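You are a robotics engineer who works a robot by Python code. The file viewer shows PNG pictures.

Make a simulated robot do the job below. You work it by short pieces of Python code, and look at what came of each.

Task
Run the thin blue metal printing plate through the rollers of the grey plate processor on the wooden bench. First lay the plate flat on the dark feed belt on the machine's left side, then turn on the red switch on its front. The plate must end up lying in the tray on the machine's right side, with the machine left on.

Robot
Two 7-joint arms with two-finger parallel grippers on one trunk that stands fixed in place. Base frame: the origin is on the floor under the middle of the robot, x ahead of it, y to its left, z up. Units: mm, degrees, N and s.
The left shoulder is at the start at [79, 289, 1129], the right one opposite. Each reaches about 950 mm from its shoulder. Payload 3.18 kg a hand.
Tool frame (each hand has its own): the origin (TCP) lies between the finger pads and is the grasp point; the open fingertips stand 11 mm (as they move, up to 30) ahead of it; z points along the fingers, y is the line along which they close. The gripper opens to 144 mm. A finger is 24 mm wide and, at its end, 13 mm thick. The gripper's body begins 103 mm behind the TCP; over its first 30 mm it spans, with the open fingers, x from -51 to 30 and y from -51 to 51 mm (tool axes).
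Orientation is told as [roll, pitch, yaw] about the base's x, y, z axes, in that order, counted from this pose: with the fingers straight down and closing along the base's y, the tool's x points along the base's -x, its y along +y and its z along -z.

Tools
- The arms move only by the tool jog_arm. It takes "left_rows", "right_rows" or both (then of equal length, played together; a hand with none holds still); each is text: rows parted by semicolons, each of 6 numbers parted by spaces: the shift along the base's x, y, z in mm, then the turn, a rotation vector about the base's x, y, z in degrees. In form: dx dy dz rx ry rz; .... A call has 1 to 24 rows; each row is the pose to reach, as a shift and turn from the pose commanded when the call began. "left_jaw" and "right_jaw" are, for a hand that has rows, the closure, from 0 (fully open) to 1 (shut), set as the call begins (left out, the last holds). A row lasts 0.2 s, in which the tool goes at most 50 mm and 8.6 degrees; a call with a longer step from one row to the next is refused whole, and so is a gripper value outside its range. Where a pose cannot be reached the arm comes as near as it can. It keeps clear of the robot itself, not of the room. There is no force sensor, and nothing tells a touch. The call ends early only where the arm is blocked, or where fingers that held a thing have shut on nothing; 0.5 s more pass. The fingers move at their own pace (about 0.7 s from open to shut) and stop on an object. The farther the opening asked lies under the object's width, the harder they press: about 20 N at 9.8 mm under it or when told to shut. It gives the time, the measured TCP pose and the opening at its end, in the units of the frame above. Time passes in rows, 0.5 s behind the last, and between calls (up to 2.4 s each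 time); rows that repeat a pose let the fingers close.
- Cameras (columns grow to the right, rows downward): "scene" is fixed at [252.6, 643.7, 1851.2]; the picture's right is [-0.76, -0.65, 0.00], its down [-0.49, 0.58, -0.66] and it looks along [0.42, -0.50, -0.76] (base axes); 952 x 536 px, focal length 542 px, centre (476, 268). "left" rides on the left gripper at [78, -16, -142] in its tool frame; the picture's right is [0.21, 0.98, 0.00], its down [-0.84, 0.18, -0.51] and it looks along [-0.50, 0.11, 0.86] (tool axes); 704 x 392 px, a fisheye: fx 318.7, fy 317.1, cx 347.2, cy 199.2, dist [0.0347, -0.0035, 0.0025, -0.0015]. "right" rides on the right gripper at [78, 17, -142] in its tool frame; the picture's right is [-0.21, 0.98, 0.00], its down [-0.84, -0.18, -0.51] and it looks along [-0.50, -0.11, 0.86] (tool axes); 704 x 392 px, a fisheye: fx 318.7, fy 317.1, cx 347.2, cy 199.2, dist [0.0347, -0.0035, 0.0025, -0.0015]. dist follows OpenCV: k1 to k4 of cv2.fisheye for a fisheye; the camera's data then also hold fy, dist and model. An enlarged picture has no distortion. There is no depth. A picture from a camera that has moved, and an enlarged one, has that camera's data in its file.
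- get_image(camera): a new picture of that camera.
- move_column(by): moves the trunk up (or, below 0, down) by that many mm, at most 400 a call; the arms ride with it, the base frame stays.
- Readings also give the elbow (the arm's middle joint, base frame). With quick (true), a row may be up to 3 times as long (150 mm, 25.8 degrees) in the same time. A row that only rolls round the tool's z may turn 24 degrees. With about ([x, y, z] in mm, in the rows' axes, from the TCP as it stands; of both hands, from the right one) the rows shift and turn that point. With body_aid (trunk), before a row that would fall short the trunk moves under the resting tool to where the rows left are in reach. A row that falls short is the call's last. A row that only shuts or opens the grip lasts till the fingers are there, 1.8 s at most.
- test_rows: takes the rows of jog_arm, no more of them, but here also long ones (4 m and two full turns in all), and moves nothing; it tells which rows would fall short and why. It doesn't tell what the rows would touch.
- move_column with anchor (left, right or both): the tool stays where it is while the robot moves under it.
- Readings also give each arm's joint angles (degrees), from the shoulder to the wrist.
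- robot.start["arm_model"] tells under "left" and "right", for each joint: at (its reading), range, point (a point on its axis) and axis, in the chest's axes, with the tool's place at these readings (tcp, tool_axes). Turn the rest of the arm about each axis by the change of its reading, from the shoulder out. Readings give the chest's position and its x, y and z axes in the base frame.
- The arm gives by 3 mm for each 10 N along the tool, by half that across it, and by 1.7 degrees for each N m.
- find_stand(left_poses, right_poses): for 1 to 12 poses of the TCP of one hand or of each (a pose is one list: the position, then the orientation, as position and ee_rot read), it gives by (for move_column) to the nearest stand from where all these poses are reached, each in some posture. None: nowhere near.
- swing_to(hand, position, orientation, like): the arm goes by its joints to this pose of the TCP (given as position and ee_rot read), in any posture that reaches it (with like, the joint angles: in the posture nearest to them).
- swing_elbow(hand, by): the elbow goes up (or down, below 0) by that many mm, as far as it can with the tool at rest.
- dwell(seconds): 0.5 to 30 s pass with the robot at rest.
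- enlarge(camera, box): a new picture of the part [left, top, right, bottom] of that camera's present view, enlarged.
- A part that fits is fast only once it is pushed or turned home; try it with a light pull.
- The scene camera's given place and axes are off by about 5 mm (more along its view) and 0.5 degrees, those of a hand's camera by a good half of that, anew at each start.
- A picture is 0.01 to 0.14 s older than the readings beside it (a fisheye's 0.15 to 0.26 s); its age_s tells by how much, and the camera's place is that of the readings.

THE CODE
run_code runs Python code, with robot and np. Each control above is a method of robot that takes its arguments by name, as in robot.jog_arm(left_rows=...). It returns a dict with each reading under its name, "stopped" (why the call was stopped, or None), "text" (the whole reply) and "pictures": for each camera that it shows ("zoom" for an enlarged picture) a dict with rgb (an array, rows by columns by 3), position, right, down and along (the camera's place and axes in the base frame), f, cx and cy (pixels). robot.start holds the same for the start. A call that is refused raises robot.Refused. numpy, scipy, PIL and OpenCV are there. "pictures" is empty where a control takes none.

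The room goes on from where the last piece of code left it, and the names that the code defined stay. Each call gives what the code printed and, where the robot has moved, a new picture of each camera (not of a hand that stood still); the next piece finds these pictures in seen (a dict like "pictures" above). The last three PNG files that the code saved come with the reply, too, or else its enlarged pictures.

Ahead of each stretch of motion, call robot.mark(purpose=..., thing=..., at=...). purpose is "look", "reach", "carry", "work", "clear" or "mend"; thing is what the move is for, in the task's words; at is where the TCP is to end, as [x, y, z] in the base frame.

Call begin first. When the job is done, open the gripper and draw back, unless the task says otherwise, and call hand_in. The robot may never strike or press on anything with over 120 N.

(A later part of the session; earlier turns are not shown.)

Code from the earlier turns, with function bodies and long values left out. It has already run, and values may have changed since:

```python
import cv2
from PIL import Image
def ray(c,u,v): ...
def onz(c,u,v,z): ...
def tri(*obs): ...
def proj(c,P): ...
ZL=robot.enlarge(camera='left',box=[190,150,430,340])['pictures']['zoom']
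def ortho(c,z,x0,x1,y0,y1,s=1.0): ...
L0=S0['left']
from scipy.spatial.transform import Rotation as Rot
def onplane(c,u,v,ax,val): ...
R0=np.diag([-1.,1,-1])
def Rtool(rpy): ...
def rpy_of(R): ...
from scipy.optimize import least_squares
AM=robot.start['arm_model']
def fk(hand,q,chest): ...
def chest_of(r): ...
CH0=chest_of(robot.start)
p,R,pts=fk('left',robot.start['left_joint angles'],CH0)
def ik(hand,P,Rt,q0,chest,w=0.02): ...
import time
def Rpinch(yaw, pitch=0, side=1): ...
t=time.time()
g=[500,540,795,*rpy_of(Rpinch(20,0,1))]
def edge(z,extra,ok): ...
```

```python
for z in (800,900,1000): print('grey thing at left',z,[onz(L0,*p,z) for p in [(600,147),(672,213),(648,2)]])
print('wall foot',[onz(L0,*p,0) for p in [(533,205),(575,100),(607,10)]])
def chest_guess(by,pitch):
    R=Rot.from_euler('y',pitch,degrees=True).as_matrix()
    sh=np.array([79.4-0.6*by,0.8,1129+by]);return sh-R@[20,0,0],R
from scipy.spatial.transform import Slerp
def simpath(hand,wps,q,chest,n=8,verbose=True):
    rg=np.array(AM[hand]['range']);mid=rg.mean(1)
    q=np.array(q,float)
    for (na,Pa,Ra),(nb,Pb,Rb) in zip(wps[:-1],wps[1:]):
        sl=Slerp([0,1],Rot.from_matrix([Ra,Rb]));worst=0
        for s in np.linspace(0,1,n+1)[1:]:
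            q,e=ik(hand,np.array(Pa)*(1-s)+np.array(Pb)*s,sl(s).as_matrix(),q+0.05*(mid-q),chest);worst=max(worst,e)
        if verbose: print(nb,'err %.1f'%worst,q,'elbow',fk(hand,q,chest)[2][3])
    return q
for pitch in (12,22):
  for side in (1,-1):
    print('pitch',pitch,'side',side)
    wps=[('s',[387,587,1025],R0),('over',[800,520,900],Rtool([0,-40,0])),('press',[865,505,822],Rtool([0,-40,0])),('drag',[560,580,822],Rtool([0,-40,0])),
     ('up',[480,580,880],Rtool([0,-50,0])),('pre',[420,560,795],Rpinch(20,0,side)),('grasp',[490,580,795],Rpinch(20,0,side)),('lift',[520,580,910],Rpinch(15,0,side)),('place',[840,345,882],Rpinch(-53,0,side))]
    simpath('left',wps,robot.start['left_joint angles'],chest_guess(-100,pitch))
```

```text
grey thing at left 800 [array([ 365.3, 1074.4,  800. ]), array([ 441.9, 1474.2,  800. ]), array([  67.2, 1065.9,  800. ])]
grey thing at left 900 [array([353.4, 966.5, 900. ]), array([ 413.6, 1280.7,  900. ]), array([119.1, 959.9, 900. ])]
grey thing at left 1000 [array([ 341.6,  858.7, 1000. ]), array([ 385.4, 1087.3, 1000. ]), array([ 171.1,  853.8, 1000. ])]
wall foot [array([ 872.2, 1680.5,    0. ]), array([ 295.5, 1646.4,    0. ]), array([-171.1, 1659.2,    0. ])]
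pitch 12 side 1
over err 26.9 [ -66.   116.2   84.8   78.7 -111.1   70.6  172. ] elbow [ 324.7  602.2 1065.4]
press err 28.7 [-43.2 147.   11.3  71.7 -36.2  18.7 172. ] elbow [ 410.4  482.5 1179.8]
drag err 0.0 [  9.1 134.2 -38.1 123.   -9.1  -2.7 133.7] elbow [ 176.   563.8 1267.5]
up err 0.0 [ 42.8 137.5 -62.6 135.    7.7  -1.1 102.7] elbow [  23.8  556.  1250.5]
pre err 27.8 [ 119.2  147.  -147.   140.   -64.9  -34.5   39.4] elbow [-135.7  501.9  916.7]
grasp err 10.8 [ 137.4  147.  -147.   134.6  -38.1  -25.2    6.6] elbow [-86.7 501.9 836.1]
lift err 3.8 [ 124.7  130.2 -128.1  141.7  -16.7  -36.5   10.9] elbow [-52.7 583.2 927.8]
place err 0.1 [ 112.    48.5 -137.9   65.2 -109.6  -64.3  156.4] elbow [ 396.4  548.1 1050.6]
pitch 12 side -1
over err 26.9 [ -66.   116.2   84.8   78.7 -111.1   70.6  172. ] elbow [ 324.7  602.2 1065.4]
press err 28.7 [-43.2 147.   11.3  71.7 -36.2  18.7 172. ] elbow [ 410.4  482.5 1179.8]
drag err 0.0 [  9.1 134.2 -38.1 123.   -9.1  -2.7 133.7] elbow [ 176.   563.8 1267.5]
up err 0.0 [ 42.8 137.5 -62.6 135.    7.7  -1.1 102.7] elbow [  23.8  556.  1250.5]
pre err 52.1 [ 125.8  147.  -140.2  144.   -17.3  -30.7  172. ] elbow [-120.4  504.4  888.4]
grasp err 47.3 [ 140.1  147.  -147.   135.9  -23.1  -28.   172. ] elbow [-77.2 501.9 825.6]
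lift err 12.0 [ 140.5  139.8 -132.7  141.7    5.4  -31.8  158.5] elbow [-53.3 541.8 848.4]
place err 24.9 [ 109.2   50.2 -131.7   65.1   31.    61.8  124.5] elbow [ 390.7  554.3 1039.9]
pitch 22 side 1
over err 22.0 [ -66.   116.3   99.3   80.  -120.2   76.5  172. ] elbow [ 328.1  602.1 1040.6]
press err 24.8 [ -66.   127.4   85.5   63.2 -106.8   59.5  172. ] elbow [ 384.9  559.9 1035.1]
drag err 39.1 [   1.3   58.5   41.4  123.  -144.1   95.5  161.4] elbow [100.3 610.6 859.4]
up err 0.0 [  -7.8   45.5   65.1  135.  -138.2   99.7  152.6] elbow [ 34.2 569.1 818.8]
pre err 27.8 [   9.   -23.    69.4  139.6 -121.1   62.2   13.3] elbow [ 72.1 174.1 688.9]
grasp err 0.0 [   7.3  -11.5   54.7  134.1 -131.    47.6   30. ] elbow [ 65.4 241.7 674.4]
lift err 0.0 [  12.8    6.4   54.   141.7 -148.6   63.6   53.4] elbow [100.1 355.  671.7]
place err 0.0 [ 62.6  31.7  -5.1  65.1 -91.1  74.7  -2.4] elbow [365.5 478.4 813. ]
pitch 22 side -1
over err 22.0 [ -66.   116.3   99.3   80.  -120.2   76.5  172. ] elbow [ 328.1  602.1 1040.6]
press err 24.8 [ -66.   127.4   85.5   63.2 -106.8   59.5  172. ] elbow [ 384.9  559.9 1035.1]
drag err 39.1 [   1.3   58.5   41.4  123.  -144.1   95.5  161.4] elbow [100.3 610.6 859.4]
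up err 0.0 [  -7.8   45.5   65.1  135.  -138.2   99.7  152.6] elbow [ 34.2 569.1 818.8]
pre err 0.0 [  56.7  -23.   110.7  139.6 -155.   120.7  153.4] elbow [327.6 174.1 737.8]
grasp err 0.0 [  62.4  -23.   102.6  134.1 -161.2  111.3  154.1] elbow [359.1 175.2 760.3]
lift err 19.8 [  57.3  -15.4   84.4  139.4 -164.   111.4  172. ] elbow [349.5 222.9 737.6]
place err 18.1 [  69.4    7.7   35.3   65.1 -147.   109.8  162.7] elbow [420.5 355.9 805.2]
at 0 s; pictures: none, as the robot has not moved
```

```python
def rotm(a,t):
    a=np.array(a)/np.linalg.norm(a);K=np.array([[0,-a[2],a[1]],[a[2],0,-a[0]],[-a[1],a[0],0]])
    return np.eye(3)+np.sin(t)*K+(1-np.cos(t))*K@K
def sp1(a,u,v):
    u=u-a*(a@u);v=v-a*(a@v);return np.arctan2(a@np.cross(u,v),u@v)
def three(axs,R):
    a,b,c=[np.array(x)/np.linalg.norm(x) for x in axs];q=R@c;ab=a@b
    al=(ab*(b@c)-a@q)/(ab**2-1);be=(ab*(a@q)-b@c)/(ab**2-1);n=np.cross(a,b)
    g2=(1-al**2-be**2-2*al*be*ab)/(n@n)
    if g2<0: return []
    out=[]
    for s in (1,-1):
        z=al*a+be*b+s*np.sqrt(g2)*n;t2=sp1(b,c,z);t1=sp1(a,z,q)
        R3=(rotm(a,t1)@rotm(b,t2)).T@R;out.append(np.degrees([t1,t2,sp1(c,b,R3@b)]))
    return out
wrap=lambda x:(x+180)%360-180
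def family(hand,P,Rt,chest,step=10):
    m=AM[hand];cp,cR=chest;pt=np.array(m['point']);ax=np.array(m['axis']);at=np.array(m['at']);rg=np.array(m['range'])
    TA=Rot.from_matrix(np.array(m['tool_axes']).T).as_matrix()
    W=cR.T@(np.array(P)-251*Rt[:,2]-cp)-pt[1];d=np.linalg.norm(W)
    q4s=np.arange(2,144.01,0.25);ws=np.array([pt[3]+rotm(ax[3],np.radians(q-at[3]))@(pt[5]-pt[3])-pt[1] for q in q4s]);ds=np.linalg.norm(ws,axis=1)
    i=np.argmin(abs(ds-d))
    if abs(ds[i]-d)>2: return []
    q4=q4s[i];w=ws[i]/ds[i];u=W/d;e=pt[3]-pt[1];e=e-w*(e@w);e/=np.linalg.norm(e)
    dn=cR.T@[0,0,-1.];dn=dn-u*(dn@u);dn/=np.linalg.norm(dn);out=[]
    for sw in range(-60,200,step):
        E=rotm(u,np.radians(sw if hand=='left' else -sw))@dn
        Rs=np.stack([u,E,np.cross(u,E)],1)@np.stack([w,e,np.cross(w,e)],1).T
        Rw=(Rs@rotm(ax[3],np.radians(q4-at[3]))).T@cR.T@Rt@TA.T
        for a in three(ax[:3],Rs):
            for b in three(ax[4:],Rw):
                q=wrap(np.r_[a,q4-at[3],b]+at);mg=np.minimum(q-rg[:,0],rg[:,1]-q).min()
                if mg>0: out.append((sw,q,mg,cp+cR@(pt[1]+Rs@(pt[3]-pt[1]))))
    return out
def showfam(n,P,R,ch,hand='left'):
    f=family(hand,P,R,ch)
    for sg in (1,-1):
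        ff=[x for x in f if np.sign(x[1][5])==sg]
        if ff:
            b=max(ff,key=lambda x:x[2]);print(n,'q6',sg,'sw',[x[0] for x in ff],'best',b[0],b[1],'%.0f'%b[2],b[3])
        else: print(n,'q6',sg,'none')
ch=chest_guess(-100,18)
showfam('start',[387,587,1025],R0,ch)
for yw in (-17,0,15):
    showfam('press camdown %d'%yw,[865,505,822],Rtool([0,-40,yw]),ch)
    showfam('drag camdown %d'%yw,[560,580,822],Rtool([0,-40,yw]),ch)
flip=np.diag([-1.,-1,1])
showfam('press camup',[865,505,822],Rtool([0,-40,0])@flip,ch)
showfam('drag camup',[560,580,822],Rtool([0,-40,0])@flip,ch)
for side in (1,-1):
    print('side',side)
    showfam('press',[865,505,822],Rpinch(0,50,side),ch)
    showfam('drag',[560,580,822],Rpinch(0,50,side),ch)
    showfam('pre',[430,590,795],Rpinch(10,0,side),ch)
    showfam('grasp',[490,600,795],Rpinch(10,0,side),ch)
    showfam('place',[840,345,882],Rpinch(-55,0,side),ch)
```

```text
start q6 1 sw [80, 90, 100, 110, 120, 130] best 90 [  56.6  115.3  -14.9  108.8 -113.   136.2  140. ] 28 [  70.5  621.8 1163.9]
start q6 -1 none
press camdown -17 q6 1 sw [-60, -50, -40, -30, -20, -10, 30, 40, 50, 60, 70, 80, 90, 100, 100, 110, 110, 120, 120, 130, 130, 140, 150] best 60 [  83.5   49.   -45.1   63.2 -129.5   77.4  144.8] 27 [380.9 549.7 943. ]
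press camdown -17 q6 -1 sw [-60, -50, -40, -30, -20, -10, 0, 10, 20, 30, 40, 50, 60, 70, 80, 90, 100, 100, 110, 110, 120, 120, 130, 130] best 40 [ 75.6  40.7 -22.2  63.2  83.6 -89.8   8.2] 61 [394.6 517.6 901.3]
drag camdown -17 q6 1 sw [30, 40, 50, 60, 70, 70, 80, 80, 90, 100, 110, 120, 130, 140, 150, 160, 170, 190] best 60 [  -7.1   62.    44.9  114.8 -125.9   90.   141.5] 29 [ 95.3 621.1 882.4]
drag camdown -17 q6 -1 sw [10, 20, 30, 40, 50, 60, 70, 70, 80, 80, 90, 100, 110, 120, 130, 150, 160, 170, 190] best 30 [  20.2   43.7   40.5  114.8  109.9 -125.3   24.7] 29 [172.8 555.6 781. ]
press camdown 0 q6 1 sw [-60, -50, -40, -30, -20, -10, 0, 50, 60, 100, 100, 110, 110, 120, 120, 130, 130] best -30 [ 77.4   1.6  36.4  71.8 135.6 107.4 110.9] 25 [465.1 317.8 865.9]
press camdown 0 q6 -1 sw [-60, -50, -40, -30, -20, -10, 0, 10, 20, 30, 40, 50, 60, 70, 80, 90, 100, 100, 110, 110, 120, 120, 130, 130, 140, 150] best 60 [ 80.9  48.5 -44.3  71.8  78.6 -79.7  35.5] 70 [379.1 547.3 931.6]
drag camdown 0 q6 1 sw [10, 40, 50, 60, 100, 110, 120, 130, 140, 150, 160, 190] best 130 [  30.6  122.5  -40.8  123.  -106.7   18.2 -147.1] 21 [ 123.7  607.5 1208.1]
drag camdown 0 q6 -1 sw [10, 20, 30, 40, 50, 60, 70, 70, 80, 80, 90, 100, 110, 120, 130, 140, 150, 160, 190] best 20 [  26.2   34.5   39.6  123.    99.5 -136.9   43.8] 21 [204.4 512.1 746.8]
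press camdown 15 q6 1 sw [-60, -50, -40, -30, -20, -10, 0, 10, 20, 70, 80, 90, 100, 100, 110, 110, 120, 120, 130, 130, 140] best 110 [ 124.    49.5 -119.6   74.2 -120.2   54.2 -143.6] 27 [ 390.6  548.7 1084.8]
press camdown 15 q6 -1 sw [-60, -50, -40, -30, -20, -10, 0, 10, 20, 30, 40, 50, 60, 70, 80, 90, 100, 100, 110, 110, 120, 120, 130, 130, 140] best 70 [ 88.4  49.3 -59.2  74.2  73.1 -80.9  60.2] 70 [387.6 547.8 957.6]
drag camdown 15 q6 1 sw [-60, -50, 0, 10, 20, 70, 70, 80, 80, 90, 100, 110, 120, 130, 140, 150, 190] best 90 [ 113.   103.3  -96.9  128.  -139.9   70.1 -151.5] 16 [  86.1  650.7 1020.5]
drag camdown 15 q6 -1 sw [-60, -50, 0, 10, 20, 30, 40, 50, 60, 70, 70, 80, 80, 90, 100, 110, 120, 130, 140, 150, 160, 190] best 20 [  27.3   32.4   34.7  128.    88.9 -140.2   59.3] 16 [212.9 499.2 739.1]
press camup q6 1 sw [-60, -50, -40, -30, -20, -10, 0, 50, 60, 70, 80, 90, 100, 100, 110, 110, 120, 120, 130, 130, 140, 150] best 90 [ 106.    55.2  -89.1   71.8 -120.4   59.5    5.6] 44 [ 372.6  570.6 1021.2]
press camup q6 -1 sw [-60, -50, -10, 0, 10, 20, 30, 40, 50, 60, 70, 80, 90, 100, 100, 110, 110, 120, 120, 130, 130, 140] best 90 [ 106.    55.2  -89.1   71.8   91.5  -59.5 -142.5] 29 [ 372.6  570.6 1021.2]
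drag camup q6 1 sw [10, 40, 50, 60, 70, 70, 80, 80, 90, 100, 110, 120, 130, 140, 150, 160, 190] best 60 [  -6.8   60.8   43.   123.  -141.3   91.6  -15.6] 21 [ 93.5 617.5 874.9]
drag camup q6 -1 sw [10, 20, 30, 40, 50, 60, 70, 70, 80, 80, 90, 100, 110, 120, 130, 140, 150, 160, 190] best 20 [  26.2   34.5   39.6  123.    99.5 -136.9 -136.2] 21 [204.4 512.1 746.8]
side 1
press q6 1 sw [-60, -50, -40, -30, -20, -10, 0, 50, 60, 70, 80, 90, 100, 100, 110, 110, 120, 120, 130, 130, 140, 150] best 90 [ 106.    55.2  -89.1   71.8 -120.4   59.5   95.6] 44 [ 372.6  570.6 1021.2]
press q6 -1 sw [-60, -50, -40, -30, -20, -10, 0, 10, 20, 30, 40, 50, 60, 70, 80, 90, 100, 100, 110, 110, 120, 120, 130, 130, 140, 150] best 60 [ 80.9  48.5 -44.3  71.8  78.6 -79.7 -54.5] 70 [379.1 547.3 931.6]
drag q6 1 sw [10, 40, 50, 60, 70, 70, 80, 80, 90, 100, 110, 120, 130, 140, 150, 160, 190] best 60 [  -6.8   60.8   43.   123.  -141.3   91.6   74.4] 21 [ 93.5 617.5 874.9]
drag q6 -1 sw [10, 20, 30, 40, 50, 60, 70, 70, 80, 80, 90, 100, 110, 120, 130, 140, 150, 160, 190] best 20 [  26.2   34.5   39.6  123.    99.5 -136.9  -46.2] 21 [204.4 512.1 746.8]
pre q6 1 sw [-30, -20, -10, 0, 10, 20, 30, 40, 50, 60, 70, 80, 90, 100, 100, 110, 110, 120, 130, 140, 150, 160, 170, 180, 190, 190] best 20 [  -1.3   -7.9   67.3  130.5 -110.4   63.3   14. ] 14 [ 30.5 267.9 680.9]
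pre q6 -1 sw [-50, -40, -30, -20, -10, 0, 10, 20, 30, 40, 50, 60, 80, 90, 100, 100, 110, 110, 120, 130, 140, 150, 160, 170, 180, 190, 190] best 20 [  -1.3   -7.9   67.3  130.5  103.9  -63.4 -131.7] 14 [ 30.5 267.9 680.9]
grasp q6 1 sw [-40, -30, -20, -10, 0, 10, 20, 30, 40, 50, 60, 80, 80, 90, 90, 100, 100, 110, 110, 120, 130, 140, 150, 160, 170, 170, 180, 180, 190, 190] best 10 [   6.9   -4.7   62.6  127.  -120.6   63.1   17.7] 17 [ 83.  287.2 668. ]
grasp q6 -1 sw [-60, -50, -40, -30, -20, -10, 0, 10, 20, 30, 40, 50, 60, 70, 80, 80, 90, 90, 100, 100, 110, 110, 120, 130, 140, 150, 160, 170, 170, 180, 180, 190, 190] best 10 [   6.9   -4.7   62.6  127.    93.6  -63.1 -128.2] 17 [ 83.  287.2 668. ]
place q6 1 sw [-60, -30, -20, -10, 0, 10, 20, 30, 40, 50, 60, 70, 80, 90, 100, 110, 120, 130, 130, 140, 150, 160] best 40 [ 61.9  37.6 -17.3  62.  -76.7  70.9  -6.2] 60 [364.9 504.  837.7]
place q6 -1 sw [-60, -50, -40, -30, -20, -10, 0, 10, 20, 30, 40, 50, 60, 110, 120, 130, 130, 140, 150, 160] best 0 [  62.    18.1   17.8   62.   116.2  -96.7 -131.5] 40 [399.2 411.3 802.9]
side -1
press q6 1 sw [-60, -50, -40, -30, -20, -10, 0, 50, 60, 70, 80, 90, 100, 100, 110, 110, 120, 120, 130, 130, 140, 150] best 90 [ 106.    55.2  -89.1   71.8 -120.4   59.5  -84.4] 44 [ 372.6  570.6 1021.2]
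press q6 -1 sw [-60, -50, -40, -30, -20, -10, 0, 10, 20, 30, 40, 50, 60, 70, 80, 90, 100, 100, 110, 110, 120, 120, 130, 130, 140, 150] best 30 [ 70.4  33.6 -12.4  71.8  64.9 -96.5 119. ] 53 [401.  485.4 865.9]
drag q6 1 sw [10, 40, 50, 60, 70, 70, 80, 80, 90, 100, 110, 120, 130, 140, 150, 160, 190] best 60 [  -6.8   60.8   43.   123.  -141.3   91.6 -105.6] 21 [ 93.5 617.5 874.9]
drag q6 -1 sw [10, 20, 30, 40, 50, 60, 70, 70, 80, 80, 90, 100, 110, 120, 130, 140, 150, 160, 190] best 20 [  26.2   34.5   39.6  123.    99.5 -136.9  133.8] 21 [204.4 512.1 746.8]
pre q6 1 sw [-30, -20, 10, 20, 30, 40, 50, 60, 80, 90, 100, 100, 110, 110, 120, 130, 140, 150, 160, 170, 180, 190, 190] best 80 [-43.6  23.5  42.4 130.5  26.1   8.  107.3] 14 [-136.1  453.6  854. ]
pre q6 -1 sw [-50, -40, -30, -20, -10, 0, 10, 20, 30, 40, 50, 60, 70, 80, 90, 100, 100, 110, 110, 120, 130, 140, 150, 160, 170, 180, 190, 190] best 20 [ -1.3  -7.9  67.3 130.5 103.9 -63.4  48.3] 14 [ 30.5 267.9 680.9]
grasp q6 1 sw [-40, -30, 0, 10, 20, 30, 40, 50, 60, 70, 80, 80, 90, 90, 100, 100, 110, 110, 120, 130, 140, 150, 160, 170, 170, 180, 180, 190, 190] best 30 [  -7.7    4.6   52.4  127.  -110.2   41.6 -150.8] 17 [  0.4 343.2 695.5]
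grasp q6 -1 sw [-60, -50, -40, -30, -20, -10, 0, 10, 20, 30, 40, 50, 60, 80, 80, 90, 90, 100, 100, 110, 110, 120, 130, 140, 150, 160, 170, 170, 180, 180, 190, 190] best 10 [  6.9  -4.7  62.6 127.   93.6 -63.1  51.8] 17 [ 83.  287.2 668. ]
place q6 1 sw [-60, -30, -20, -10, 0, 50, 60, 70, 80, 90, 100, 110, 120, 130, 130, 140, 150, 160] best 110 [ 104.5   52.9 -111.1   62.    12.8   59.7  135.2] 36 [ 381.3  561.9 1002.8]
place q6 -1 sw [-60, -50, -40, -30, -20, -10, 0, 10, 20, 30, 40, 50, 60, 90, 100, 110, 120, 130, 130, 140, 150, 160] best 10 [ 60.8  22.9   9.5  62.  121.8 -89.8  45.5] 42 [388.4 435.6 805.2]
at 0 s; pictures: none, as the robot has not moved
```

```python
ZW=robot.enlarge(camera='scene',box=[650,60,870,280])['pictures']['zoom']
p,R,pts=fk('right',robot.start['right_joint angles'],CH0)
im=ZW['rgb'].copy()
for P in list(pts)+[p]:
    u,v=proj(ZW,P)[0];cv2.circle(im,(int(u),int(v)),3,(255,0,0),-1)
W=pts[5];d=(W-ZW['position'])/np.linalg.norm(W-ZW['position']);e1=np.cross(d,[0,0,1]);e1/=np.linalg.norm(e1);e2=np.cross(d,e1)
for r in (50,65,80):
    uv=proj(ZW,[W+r*(np.cos(t)*e1+np.sin(t)*e2) for t in np.linspace(0,6.283,60)])
    cv2.polylines(im,[uv.astype(np.int32)],True,(0,255,0),1)
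Image.fromarray(im).save('w.png')
ZW2=robot.enlarge(camera='scene',box=[320,440,500,536])['pictures']['zoom']
p,R,pts=fk('left',robot.start['left_joint angles'],CH0)
im=ZW2['rgb'].copy()
for P in list(pts)+[p]:
    u,v=proj(ZW2,P)[0];cv2.circle(im,(int(u),int(v)),3,(255,0,0),-1)
W=pts[5];d=(W-ZW['position'])/np.linalg.norm(W-ZW['position']);e1=np.cross(d,[0,0,1]);e1/=np.linalg.norm(e1);e2=np.cross(d,e1)
for r in (50,65,80):
    uv=proj(ZW2,[W+r*(np.cos(t)*e1+np.sin(t)*e2) for t in np.linspace(0,6.283,60)])
    cv2.polylines(im,[uv.astype(np.int32)],True,(0,255,0),1)
Image.fromarray(im).save('w2.png')
im=cv2.resize(L0['rgb'],None,fx=2,fy=2,interpolation=cv2.INTER_CUBIC)
for sy in (-1,1):
  for sx in (-1,1):
    for dz in (11,-50):
        u,v=proj(L0,np.array(robot.start['left_position'])+R0@[12*sx,72*sy,dz])[0];cv2.circle(im,(int(2*u),int(2*v)),2,(255,0,0),-1)
Image.fromarray(im).save('f.png')
```

```text
at 0 s; pictures: w.png, w2.png, f.png
```

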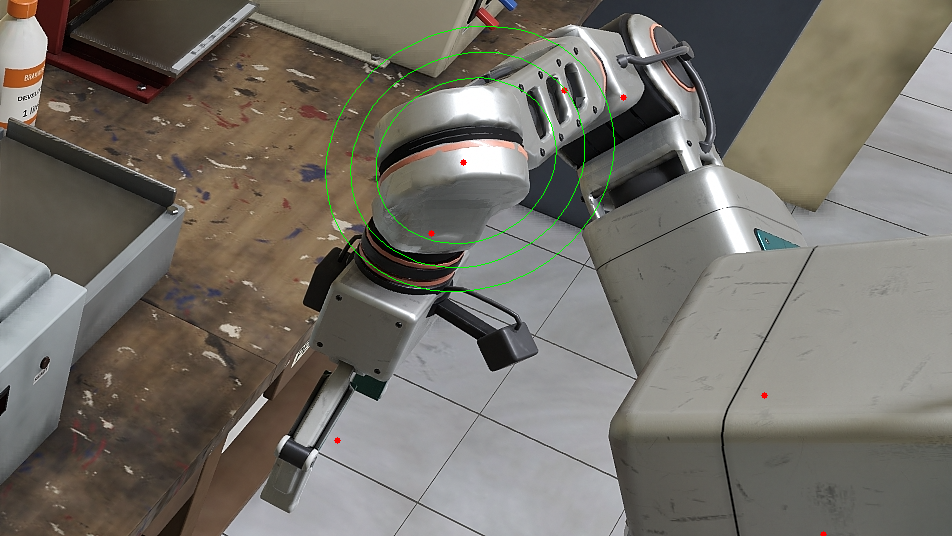

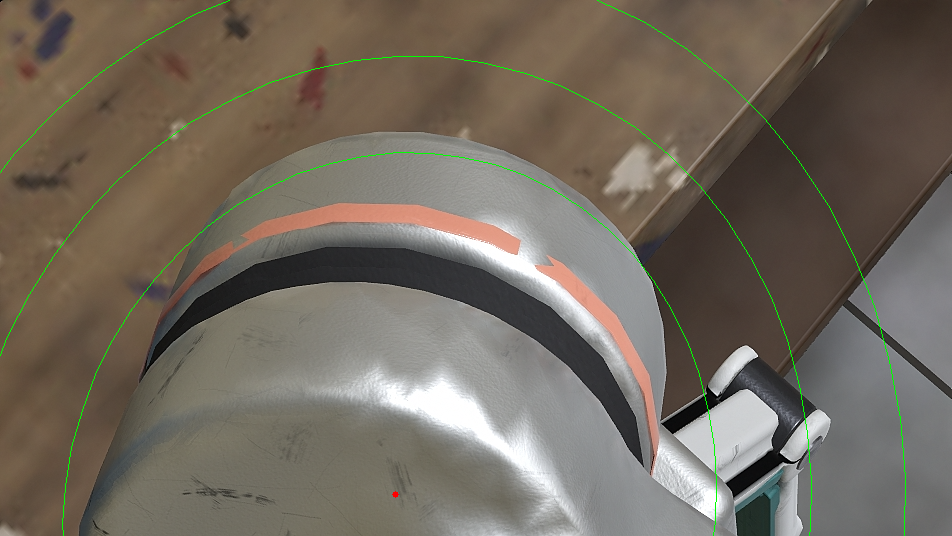

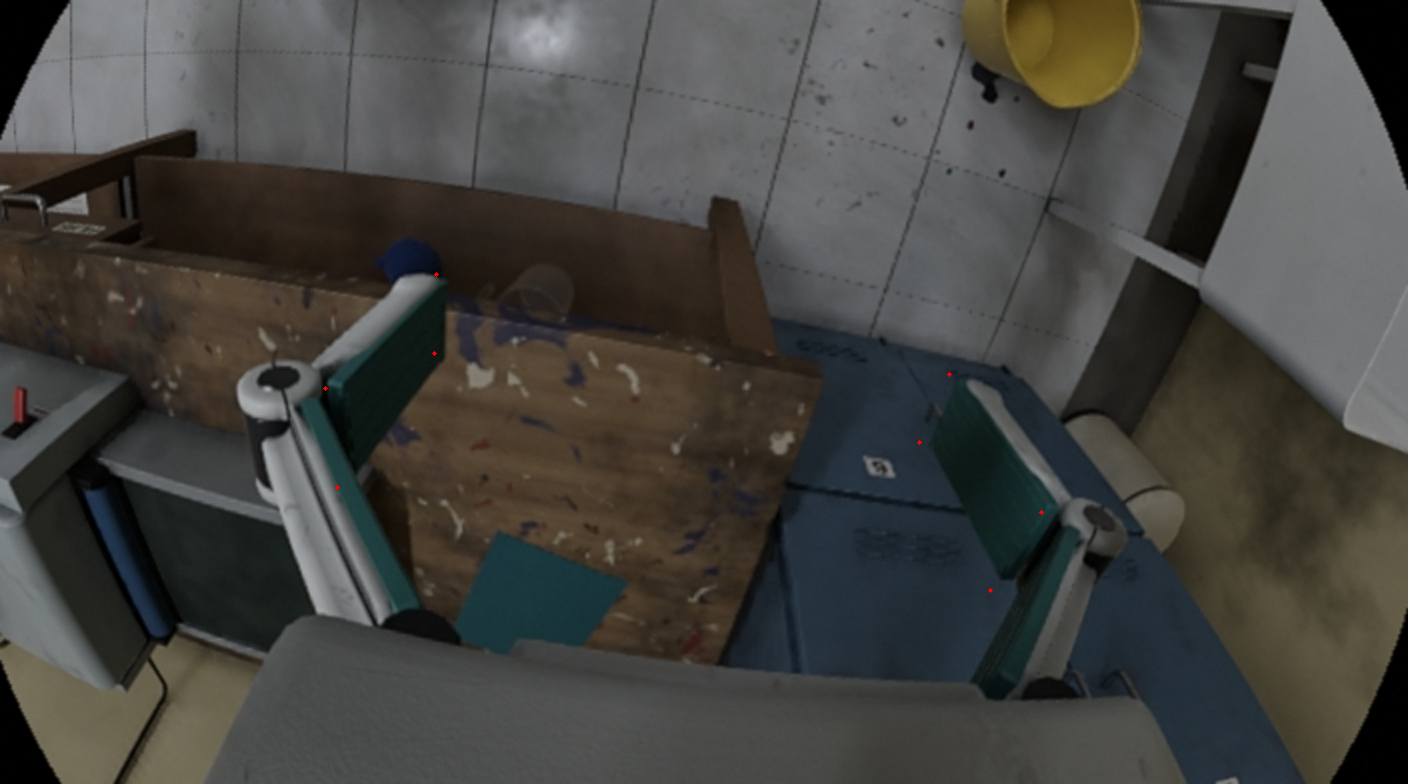

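```python
robot.mark(purpose='reach',thing='blue printing plate',at=[862,516,822])
r=robot.move_column(by=-100)
print(r['text'])
LAST=r
```

```text
time_s: 1.9
left_position: [387.9, 586.9, 1026.5]
left_ee_rot: [-0.1, -0.1, -0.1]
left_width: 143.9
left_joint angles: [54.0, 135.2, -21.7, 108.0, -83.5, 108.9, 143.1]
left_elbow: [51.4, 551.7, 1258.4]
right_position: [385.7, -163.3, 1018.0]
right_ee_rot: [0.0, 0.1, -0.1]
right_width: 144.1
right_joint angles: [144.0, 37.5, -70.7, 127.2, -96.1, 129.1, -128.0]
right_elbow: [409.3, -491.0, 1176.9]
trunk travel left (down, up): [-111.0, 258.0]
chest position: [123.2, -0.2, 1031.5]
chest axes: [[0.8952, 0.0, -0.4457], [-0.0001, 1.0, -0.0001], [0.4457, 0.0002, 0.8952]]
at 2 s; pictures: scene, right, left
```

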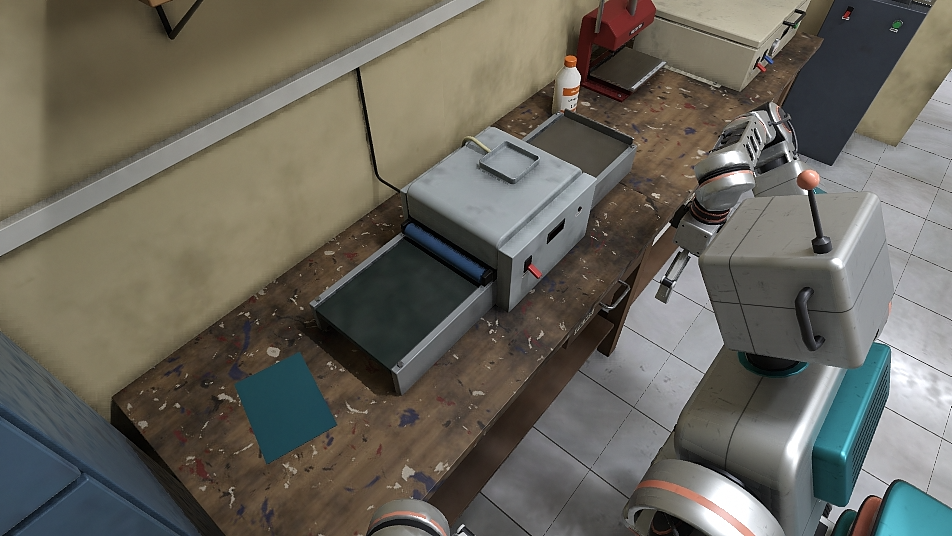

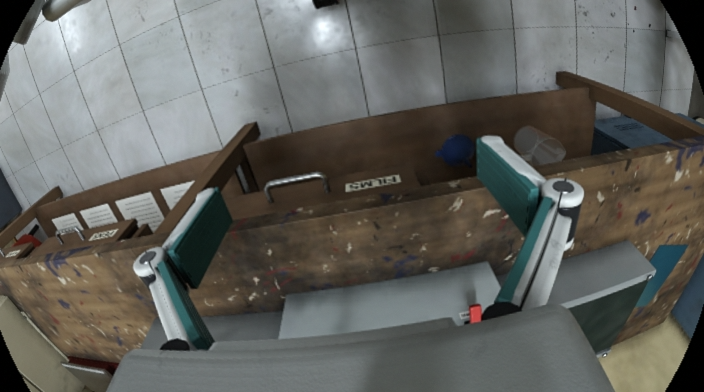

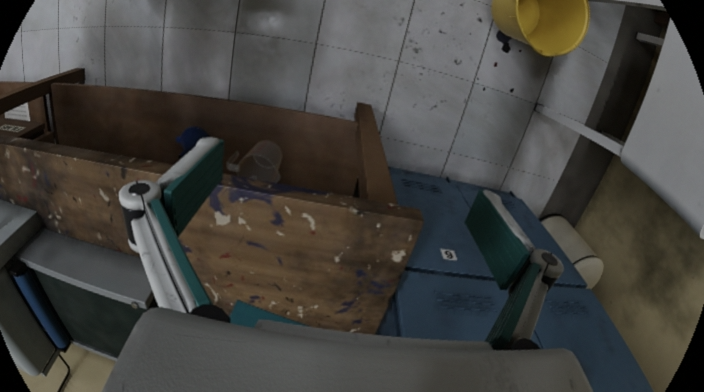

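```python
S1=dict(seen)
ZL3=robot.enlarge(camera='left',box=[190,170,430,340])['pictures']['zoom']
ZR3=robot.enlarge(camera='right',box=[230,170,520,330])['pictures']['zoom']
Z6=robot.enlarge(camera='scene',box=[200,330,560,536])['pictures']['zoom']
CH=chest_of(LAST)
CMD={'left':(np.array(LAST['left_position']),Rtool(LAST['left_ee_rot'])),'right':(np.array(LAST['right_position']),Rtool(LAST['right_ee_rot']))}
def rows_of(hand,poses):
    P0,Rc=CMD[hand]
    return '; '.join(' '.join('%.2f'%x for x in np.r_[np.array(P)-P0,np.degrees(Rot.from_matrix(R@Rc.T).as_rotvec())]) for P,R in poses)
def test(hand,poses): return robot.test_rows(**{hand+'_rows':rows_of(hand,poses)})['text']
plan=[([600,570,960],Rtool([0,-15,-17])),([840,520,870],Rtool([0,-40,-17])),([862,516,822],Rtool([0,-40,-17])),([567,577,822],Rtool([0,-40,-35])),([530,577,870],Rtool([0,-40,-35])),
 ([450,560,860],Rpinch(-5,20,1)),([425,550,795],Rpinch(0,0,1)),([487,550,795],Rpinch(0,0,1)),([510,550,900],Rpinch(-5,0,1)),([798,371,915],Rpinch(-55,0,1)),([798,371,882],Rpinch(-55,0,1)),([846,352,882],Rpinch(-45,0,1))]
print(test('left',plan))
for i,(P,R) in enumerate(plan):
    f=[x for x in family('left',P,R,CH) if x[1][5]>0]
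    print(i+1,[(x[0],int(x[2])) for x in f])
```

```text
left hand would fall short: row 7 (row 7: the arm would meet the robot's body; short by 23.0 mm and 7.0 degrees; another posture of the arm reaches the last pose; with body_aid the robot looks for a place from which the rows are in reach)
1 [(60, 14), (70, 30), (70, 8), (80, 13), (80, 33), (90, 29), (100, 27), (110, 27), (120, 21), (130, 14), (140, 7), (150, 1)]
2 [(-60, 21), (-50, 24), (-40, 27), (-30, 29), (-20, 19), (-10, 9), (30, 2), (40, 13), (50, 24), (60, 27), (70, 23), (80, 20), (90, 19), (90, 8), (100, 18), (100, 18), (110, 20), (110, 20), (120, 6), (120, 19), (130, 14), (140, 9), (150, 4)]
3 [(-60, 22), (-50, 24), (-40, 27), (-30, 22), (-20, 13), (-10, 3), (30, 5), (40, 15), (50, 25), (60, 28), (70, 25), (80, 22), (90, 20), (90, 1), (100, 20), (100, 10), (110, 21), (110, 18), (120, 12), (120, 17), (130, 0), (130, 13), (140, 9), (150, 4)]
4 [(30, 11), (40, 25), (50, 37), (60, 40), (70, 40), (80, 38), (80, 17), (90, 5), (90, 40), (100, 40), (110, 39), (120, 34), (130, 28), (140, 22), (150, 16), (160, 10), (170, 4)]
5 [(30, 12), (40, 28), (50, 35), (60, 35), (70, 35), (70, 12), (80, 18), (80, 35), (90, 35), (100, 35), (110, 32), (120, 27), (130, 21), (140, 15), (150, 10), (160, 4)]
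6 [(0, 6), (10, 6), (20, 6), (30, 6), (40, 6), (50, 6), (60, 6), (70, 6), (80, 6), (80, 3), (90, 6), (90, 6), (100, 6), (110, 6), (120, 6), (130, 6), (140, 6), (150, 6), (160, 6), (170, 6), (180, 5), (190, 2)]
7 [(-30, 1), (-20, 10), (-10, 10), (0, 10), (10, 12), (20, 13), (30, 13), (40, 13), (50, 13), (60, 13), (70, 13), (80, 13), (90, 13), (100, 13), (100, 1), (110, 9), (110, 8), (120, 0), (120, 9), (130, 11), (140, 13), (150, 13), (160, 13), (170, 13), (180, 13), (190, 1), (190, 13)]
8 [(-30, 9), (-20, 9), (-10, 11), (0, 13), (10, 15), (20, 15), (30, 15), (40, 15), (50, 15), (60, 15), (70, 15), (80, 15), (80, 1), (90, 15), (90, 4), (100, 15), (100, 5), (110, 10), (110, 7), (120, 11), (130, 15), (140, 15), (150, 15), (160, 15), (170, 15), (180, 5), (180, 15), (190, 7), (190, 15)]
9 [(-30, 0), (-20, 9), (-10, 9), (0, 9), (10, 9), (20, 9), (30, 9), (40, 9), (50, 9), (60, 9), (70, 9), (70, 4), (80, 9), (80, 9), (90, 9), (90, 9), (100, 4), (100, 9), (110, 9), (120, 9), (130, 9), (140, 9), (150, 9), (160, 9), (170, 9), (180, 9), (190, 6)]
10 [(-60, 3), (-30, 0), (-20, 14), (-10, 27), (0, 39), (10, 48), (20, 54), (30, 59), (40, 65), (50, 70), (60, 70), (70, 70), (80, 70), (90, 68), (100, 48), (110, 29), (110, 8), (120, 13), (120, 17), (130, 21), (140, 16), (150, 10), (160, 4)]
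11 [(-60, 7), (-30, 1), (-20, 15), (-10, 27), (0, 39), (10, 47), (20, 53), (30, 58), (40, 64), (50, 69), (60, 69), (70, 69), (80, 69), (90, 69), (100, 52), (110, 33), (110, 1), (120, 17), (120, 11), (130, 3), (130, 18), (140, 16), (150, 10), (160, 5)]
12 [(-30, 7), (-20, 19), (-10, 29), (0, 38), (10, 44), (20, 50), (30, 55), (40, 61), (50, 67), (60, 70), (70, 70), (80, 70), (90, 67), (100, 50), (110, 32), (110, 2), (120, 17), (120, 11), (130, 4), (130, 17), (140, 12), (150, 6), (160, 1)]
at 2 s; pictures: scene, 241_zoom.png, 242_zoom.png, 243_zoom.png
```

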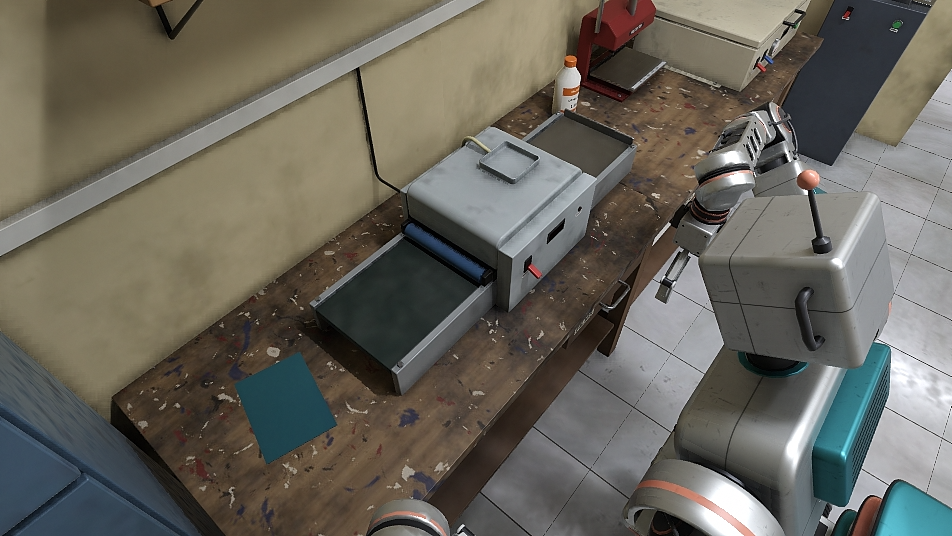

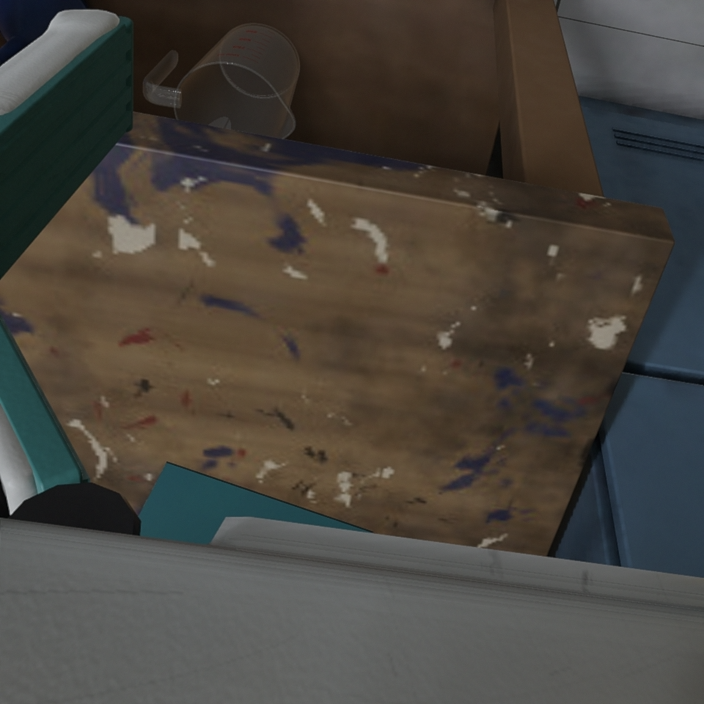

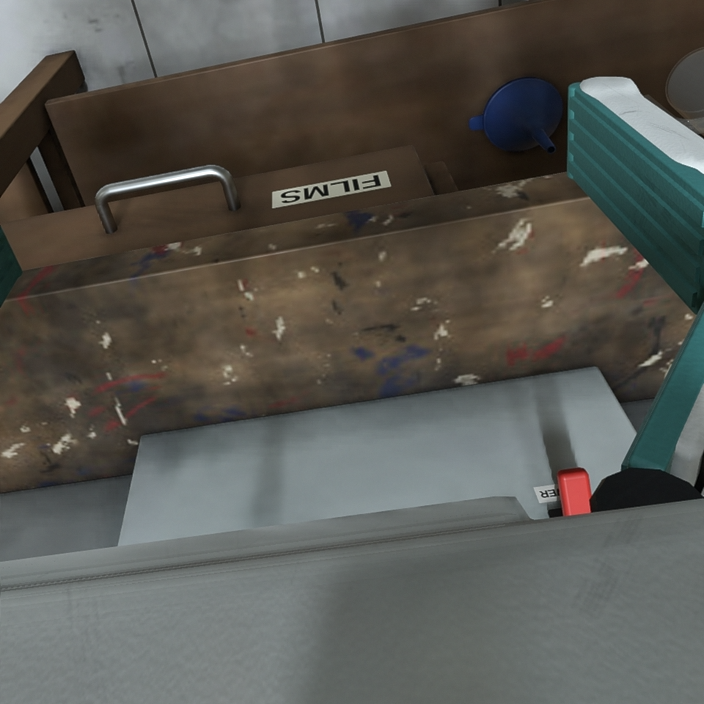

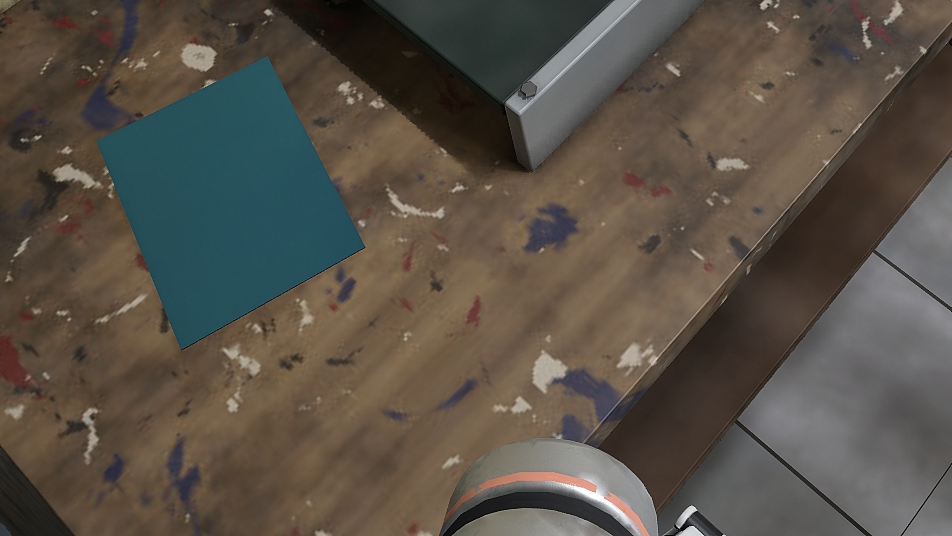

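```python
def mkplan(yc,hy,py,side=1):
    # yc: corner y at the edge, hy: hand yaw at pinch, py: plate long-axis yaw at the edge
    d=np.array([np.cos(np.radians(hy)),np.sin(np.radians(hy)),0]);c=np.array([478,yc,795.])
    u=np.array([np.cos(np.radians(py)),np.sin(np.radians(py)),0]);v=np.cross([0,0,1],u)
    e=c+75*v+62*u+[0,0,27];ply=hy-90-py
    return [([600,570,960],Rtool([0,-15,-17])),([840,520,870],Rtool([0,-40,-17])),([862,516,822],Rtool([0,-40,-17])),(e,Rtool([0,-40,py])),(e+[-25,0,40],Rtool([0,-40,py])),
     (c-35*d+[0,0,55],Rpinch(hy-3,12,side)),(c-48*d,Rpinch(hy,0,side)),(c+10*d,Rpinch(hy,0,side)),(c+[50,0,100],Rpinch(hy-5,0,side)),([798,371,915],Rpinch(ply,0,side)),([798,371,882],Rpinch(ply,0,side)),([846,352,882],Rpinch(-45,0,side))]
for yc in (550,580,610):
    for hy,py in ((10,-25),(0,-35),(-10,-45)):
        print(yc,hy,py,test('left',mkplan(yc,hy,py))[:170])
```

```text
550 10 -25 left hand would fall short: row 6, 7, 8 (row 6: joint 4 at its end (1 is at the shoulder); short by 40.0 mm and 32.0 degrees; another posture of the arm reaches the last 
550 0 -35 every row is in reach
550 -10 -45 every row is in reach
580 10 -25 every row is in reach
580 0 -35 every row is in reach
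580 -10 -45 every row is in reach
610 10 -25 every row is in reach
610 0 -35 every row is in reach
610 -10 -45 every row is in reach
at 2 s; pictures: scene
```

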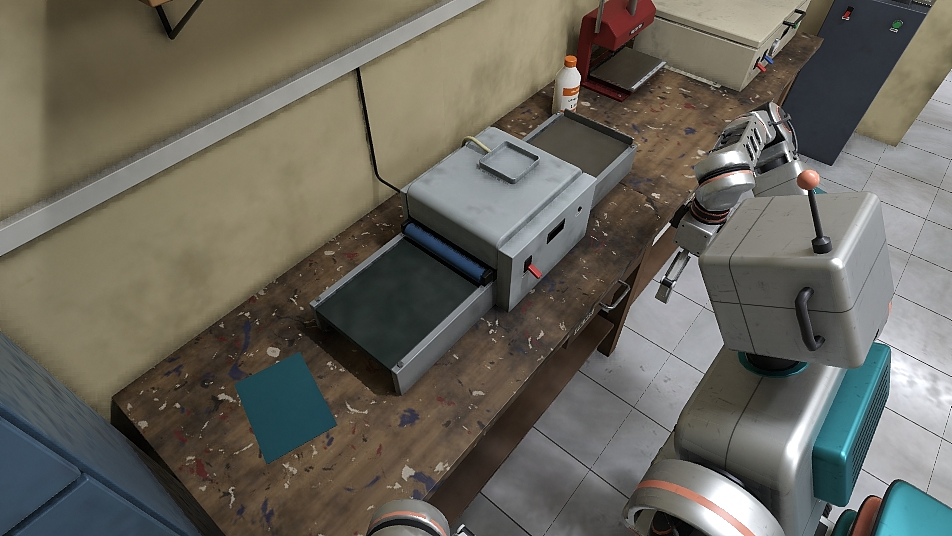

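```python
from scipy.interpolate import PchipInterpolator
from scipy.spatial.transform import RotationSpline
def path(hand,wps,v=42,w=7.5,start=None,nmin=2):
    P0,Rc=start or CMD[hand]
    Ps=np.array([P0]+[np.array(p,float) for p,_ in wps]);Rs=Rot.from_matrix([Rc]+[R for _,R in wps])
    seg=np.maximum(np.linalg.norm(np.diff(Ps,axis=0),axis=1)/v,np.degrees((Rs[1:]*Rs[:-1].inv()).magnitude())/w)+1e-6
    t=np.r_[0,np.cumsum(seg)];fp=PchipInterpolator(t,Ps)
    fq=PchipInterpolator(t,(Rs*Rs[0].inv()).as_rotvec());fr=lambda s:Rot.from_rotvec(fq(s))*Rs[0]
    ts=np.linspace(0,t[-1],400);PP=fp(ts);RR=fr(ts)
    L=np.r_[0,np.cumsum(np.maximum(np.linalg.norm(np.diff(PP,axis=0),axis=1)/v,np.degrees((RR[1:]*RR[:-1].inv()).magnitude())/w))]
    n=nmin
    while True:
        sp=np.minimum(1,np.minimum(np.arange(1,n+1),np.arange(n,0,-1))/2.5)
        if sp.sum()>=L[-1]: break
        n+=1
    s=np.interp(np.cumsum(sp)/sp.sum()*L[-1],L,ts);s[-1]=t[-1]
    return [(fp(x),fr(x).as_matrix()) for x in s]
def go(hand,poses,width=None,**kw):
    global LAST
    a={hand+'_rows':rows_of(hand,poses)}
    if width is not None: a[hand+'_jaw']=float(np.clip(1-width/144,0,1))
    r=robot.jog_arm(**a,**kw);LAST=r
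    CMD[hand]=(np.array(poses[-1][0],float),poses[-1][1])
    Rm=Rtool(r[hand+'_ee_rot'])
    print('stopped',r['stopped'],'t',r['time_s'],'pos',r[hand+'_position'],'err',np.array(r[hand+'_position'])-CMD[hand][0],'roterr',np.round(np.degrees(Rot.from_matrix(Rm@CMD[hand][1].T).as_rotvec()),2).tolist(),'w',r[hand+'_width'],'q',r[hand+'_joint angles'],'elbow',r[hand+'_elbow'],'chest',r['chest position'])
    return r
Rp=Rtool([0,-40,-17])
ps=path('left',[([620,565,965],Rtool([0,-17,-17])),([850,520,880],Rp),([873,514,843],Rp)])
t=test('left',ps);print(len(ps),t)
if t.startswith('every'):
    robot.mark(purpose='reach',thing='blue printing plate',at=[873,514,820])
    r=go('left',ps,width=70)
```

```text
15 every row is in reach
stopped None t 5.5 pos [872.3, 514.8, 842.4] err [-0.7  0.8 -0.6] roterr [-0.24, 0.28, 0.24] w 70.0 q [-40.0, 132.6, 43.3, 59.3, -55.6, 43.3, 143.7] elbow [389.4, 541.5, 1109.3] chest [123.6, -0.6, 1033.2]
at 6 s; pictures: scene, left
```

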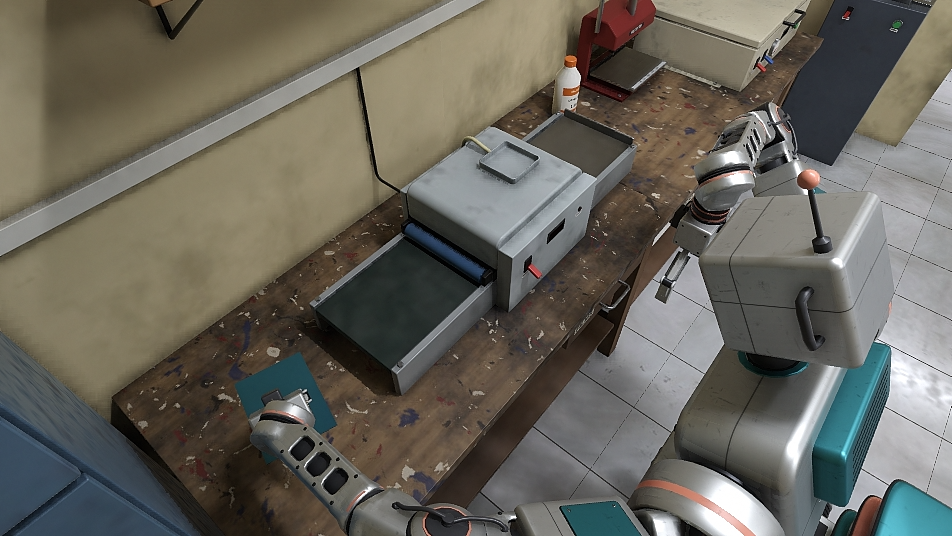

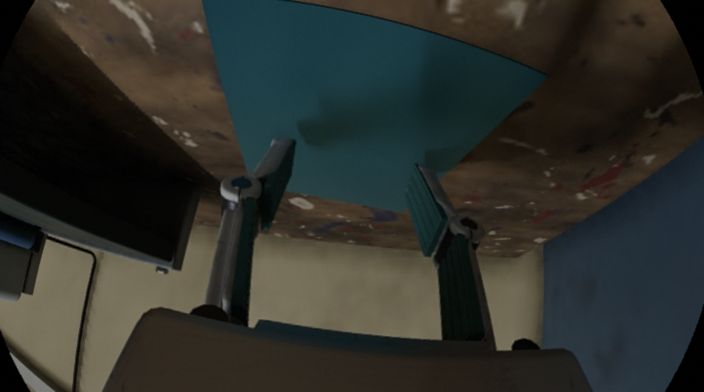

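```python
S2=dict(seen);RD2=LAST
def bright(c,name,g=0.6):
    Image.fromarray((255*(c['rgb']/255.)**g).astype(np.uint8)).save(name)
ZL4=robot.enlarge(camera='left',box=[190,0,570,230])['pictures']['zoom']
ZL5=robot.enlarge(camera='left',box=[250,100,460,270])['pictures']['zoom']
ZR4=robot.enlarge(camera='right',box=[620,240,700,320])['pictures']['zoom']
bright(ZL4,'a.png');bright(ZL5,'b.png');bright(ZR4,'c.png',0.8)
```

```text
at 6 s; pictures: a.png, b.png, c.png
```

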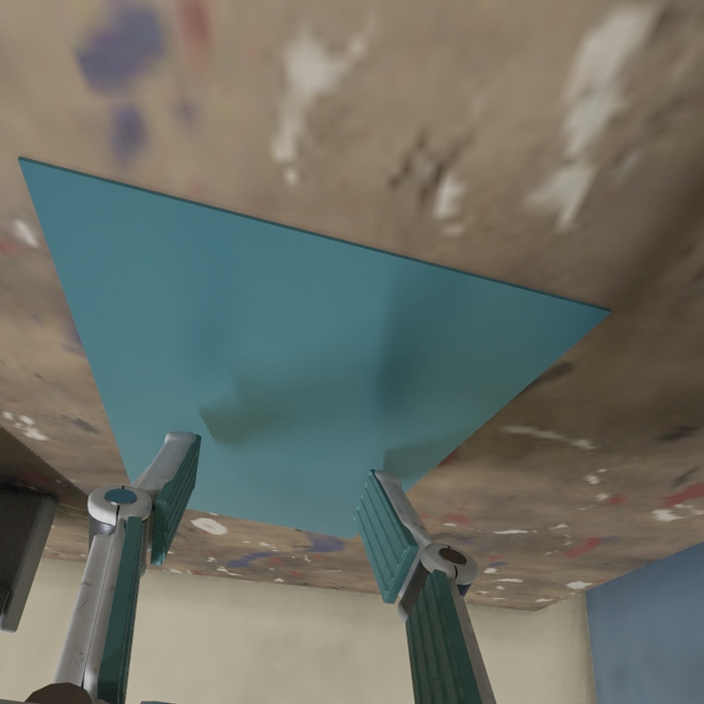

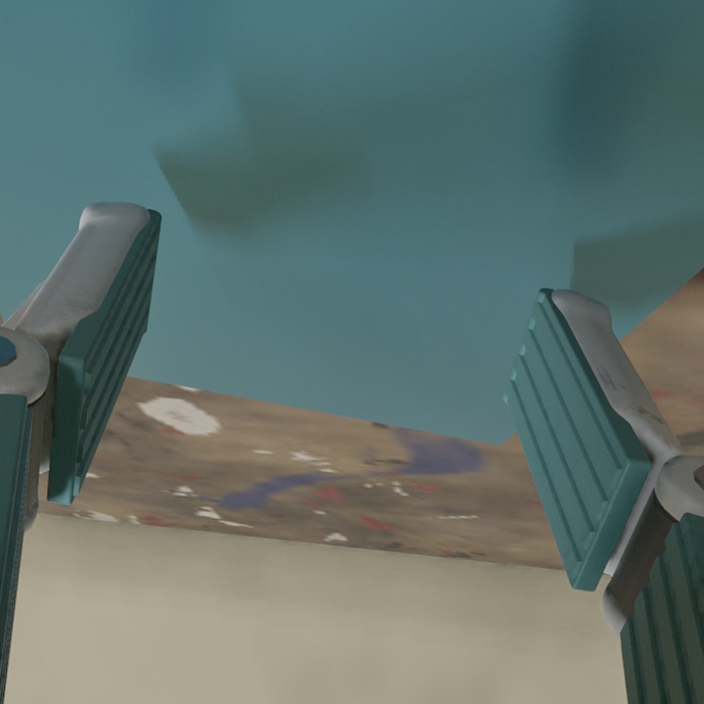

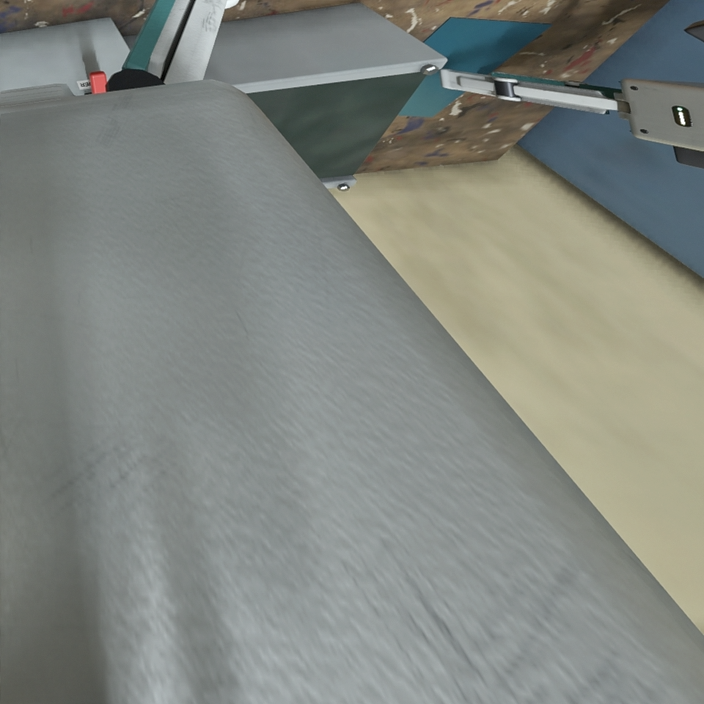

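```python
for z in (788,791,794,797):
    a=onz(ZL4,19,159,z);b=onz(ZL4,610,312,z);c=onz(ZL5,503,444,z)
    print(z,a,b,c,np.linalg.norm(a-b),np.linalg.norm(b-c))
print(tri((ZL4,19,159),(ZL,206,391),(ZL3,166,463)),tri((ZL4,610,312),(ZL,384,457.5)))
Pm=np.array(RD2['left_position']);Rm=Rtool(RD2['left_ee_rot'])
def pair(c,p1,p2,width,Pm,Rm):
    o,d1=ray(c,*p1);_,d2=ray(c,*p2)
    s=np.linalg.lstsq(np.stack([-d1,d2],1),width*Rm[:,1],rcond=None)[0]
    A,B=o+s[0]*d1,o+s[1]*d2
    return A,B,Rm.T@(A-Pm),Rm.T@(B-Pm)
print('tips near',pair(ZL5,(161,211),(540,289),70,Pm,Rm))
print('tips far',pair(ZL5,(147,331),(502,400),70,Pm,Rm))
print('pad base near',pair(ZL5,(84,358),(629,461),70,Pm,Rm))
print('pad base far',pair(ZL5,(72,504),(572,586),70,Pm,Rm))
print('cam in tool',Rm.T@(ZL5['position']-Pm))
```

```text
788 [785.9 454.4 788. ] [833.1 611.2 788. ] [1052.9  546.3  788. ] 163.80151020794796 229.1533168270143
791 [784.2 456.7 791. ] [830.2 609.4 791. ] [1044.2  546.2  791. ] 159.4489457205799 223.06421186261178
794 [782.6 459.1 794. ] [827.3 607.6 794. ] [1035.4  546.1  794. ] 155.09638123321199 216.97510689820916
797 [781.  461.4 797. ] [824.5 605.7 797. ] [1026.7  546.   797. ] 150.74381674584393 210.88600193380663
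(array([779.5, 463.4, 795.8]), array([2.6, 1.6, 2.2])) (array([829.5, 609.2, 790.3]), array([1., 1.]))
tips near (array([871.2, 482. , 812.8]), array([891.6, 548.9, 812.8]), array([ 12.6, -31.6,  28.3]), array([12.2, 38.4, 28.1]))
tips far (array([889.7, 476.9, 827.8]), array([910.1, 543.8, 828. ]), array([-11.8, -31.2,  29. ]), array([-12.2,  38.8,  28.7]))
pad base near (array([830.7, 493.1, 858.1]), array([851. , 560.1, 858.1]), array([ 15.9, -32.8, -33.4]), array([ 15.5,  37.2, -33.7]))
pad base far (array([848. , 488.3, 872.1]), array([868.2, 555.3, 871.6]), array([ -6.9, -32.5, -32.7]), array([ -6.8,  37.5, -32.6]))
cam in tool [  77.8  -16.4 -140.8]
at 6 s; pictures: none, as the robot has not moved
```

```python
robot.mark(purpose='reach',thing='blue printing plate',at=[873,513,824.5])
r=go('left',[([873,513.5,836],Rp),([873,513,829],Rp),([873,513,826],Rp),([873,513,824.5],Rp)])
ZL6=robot.enlarge(camera='left',box=[190,0,570,230])['pictures']['zoom'];bright(ZL6,'a.png')
ZL7=robot.enlarge(camera='left',box=[250,100,460,270])['pictures']['zoom'];bright(ZL7,'b.png')
```

```text
stopped None t 6.6 pos [872.0, 511.1, 829.7] err [-1.  -1.9  5.2] roterr [-0.16, -0.27, 0.44] w 70.0 q [-41.3, 132.4, 43.2, 60.0, -54.9, 40.8, 144.5] elbow [393.6, 542.7, 1102.4] chest [122.4, -0.1, 1032.4]
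at 7 s; pictures: scene, left, a.png, b.png
```

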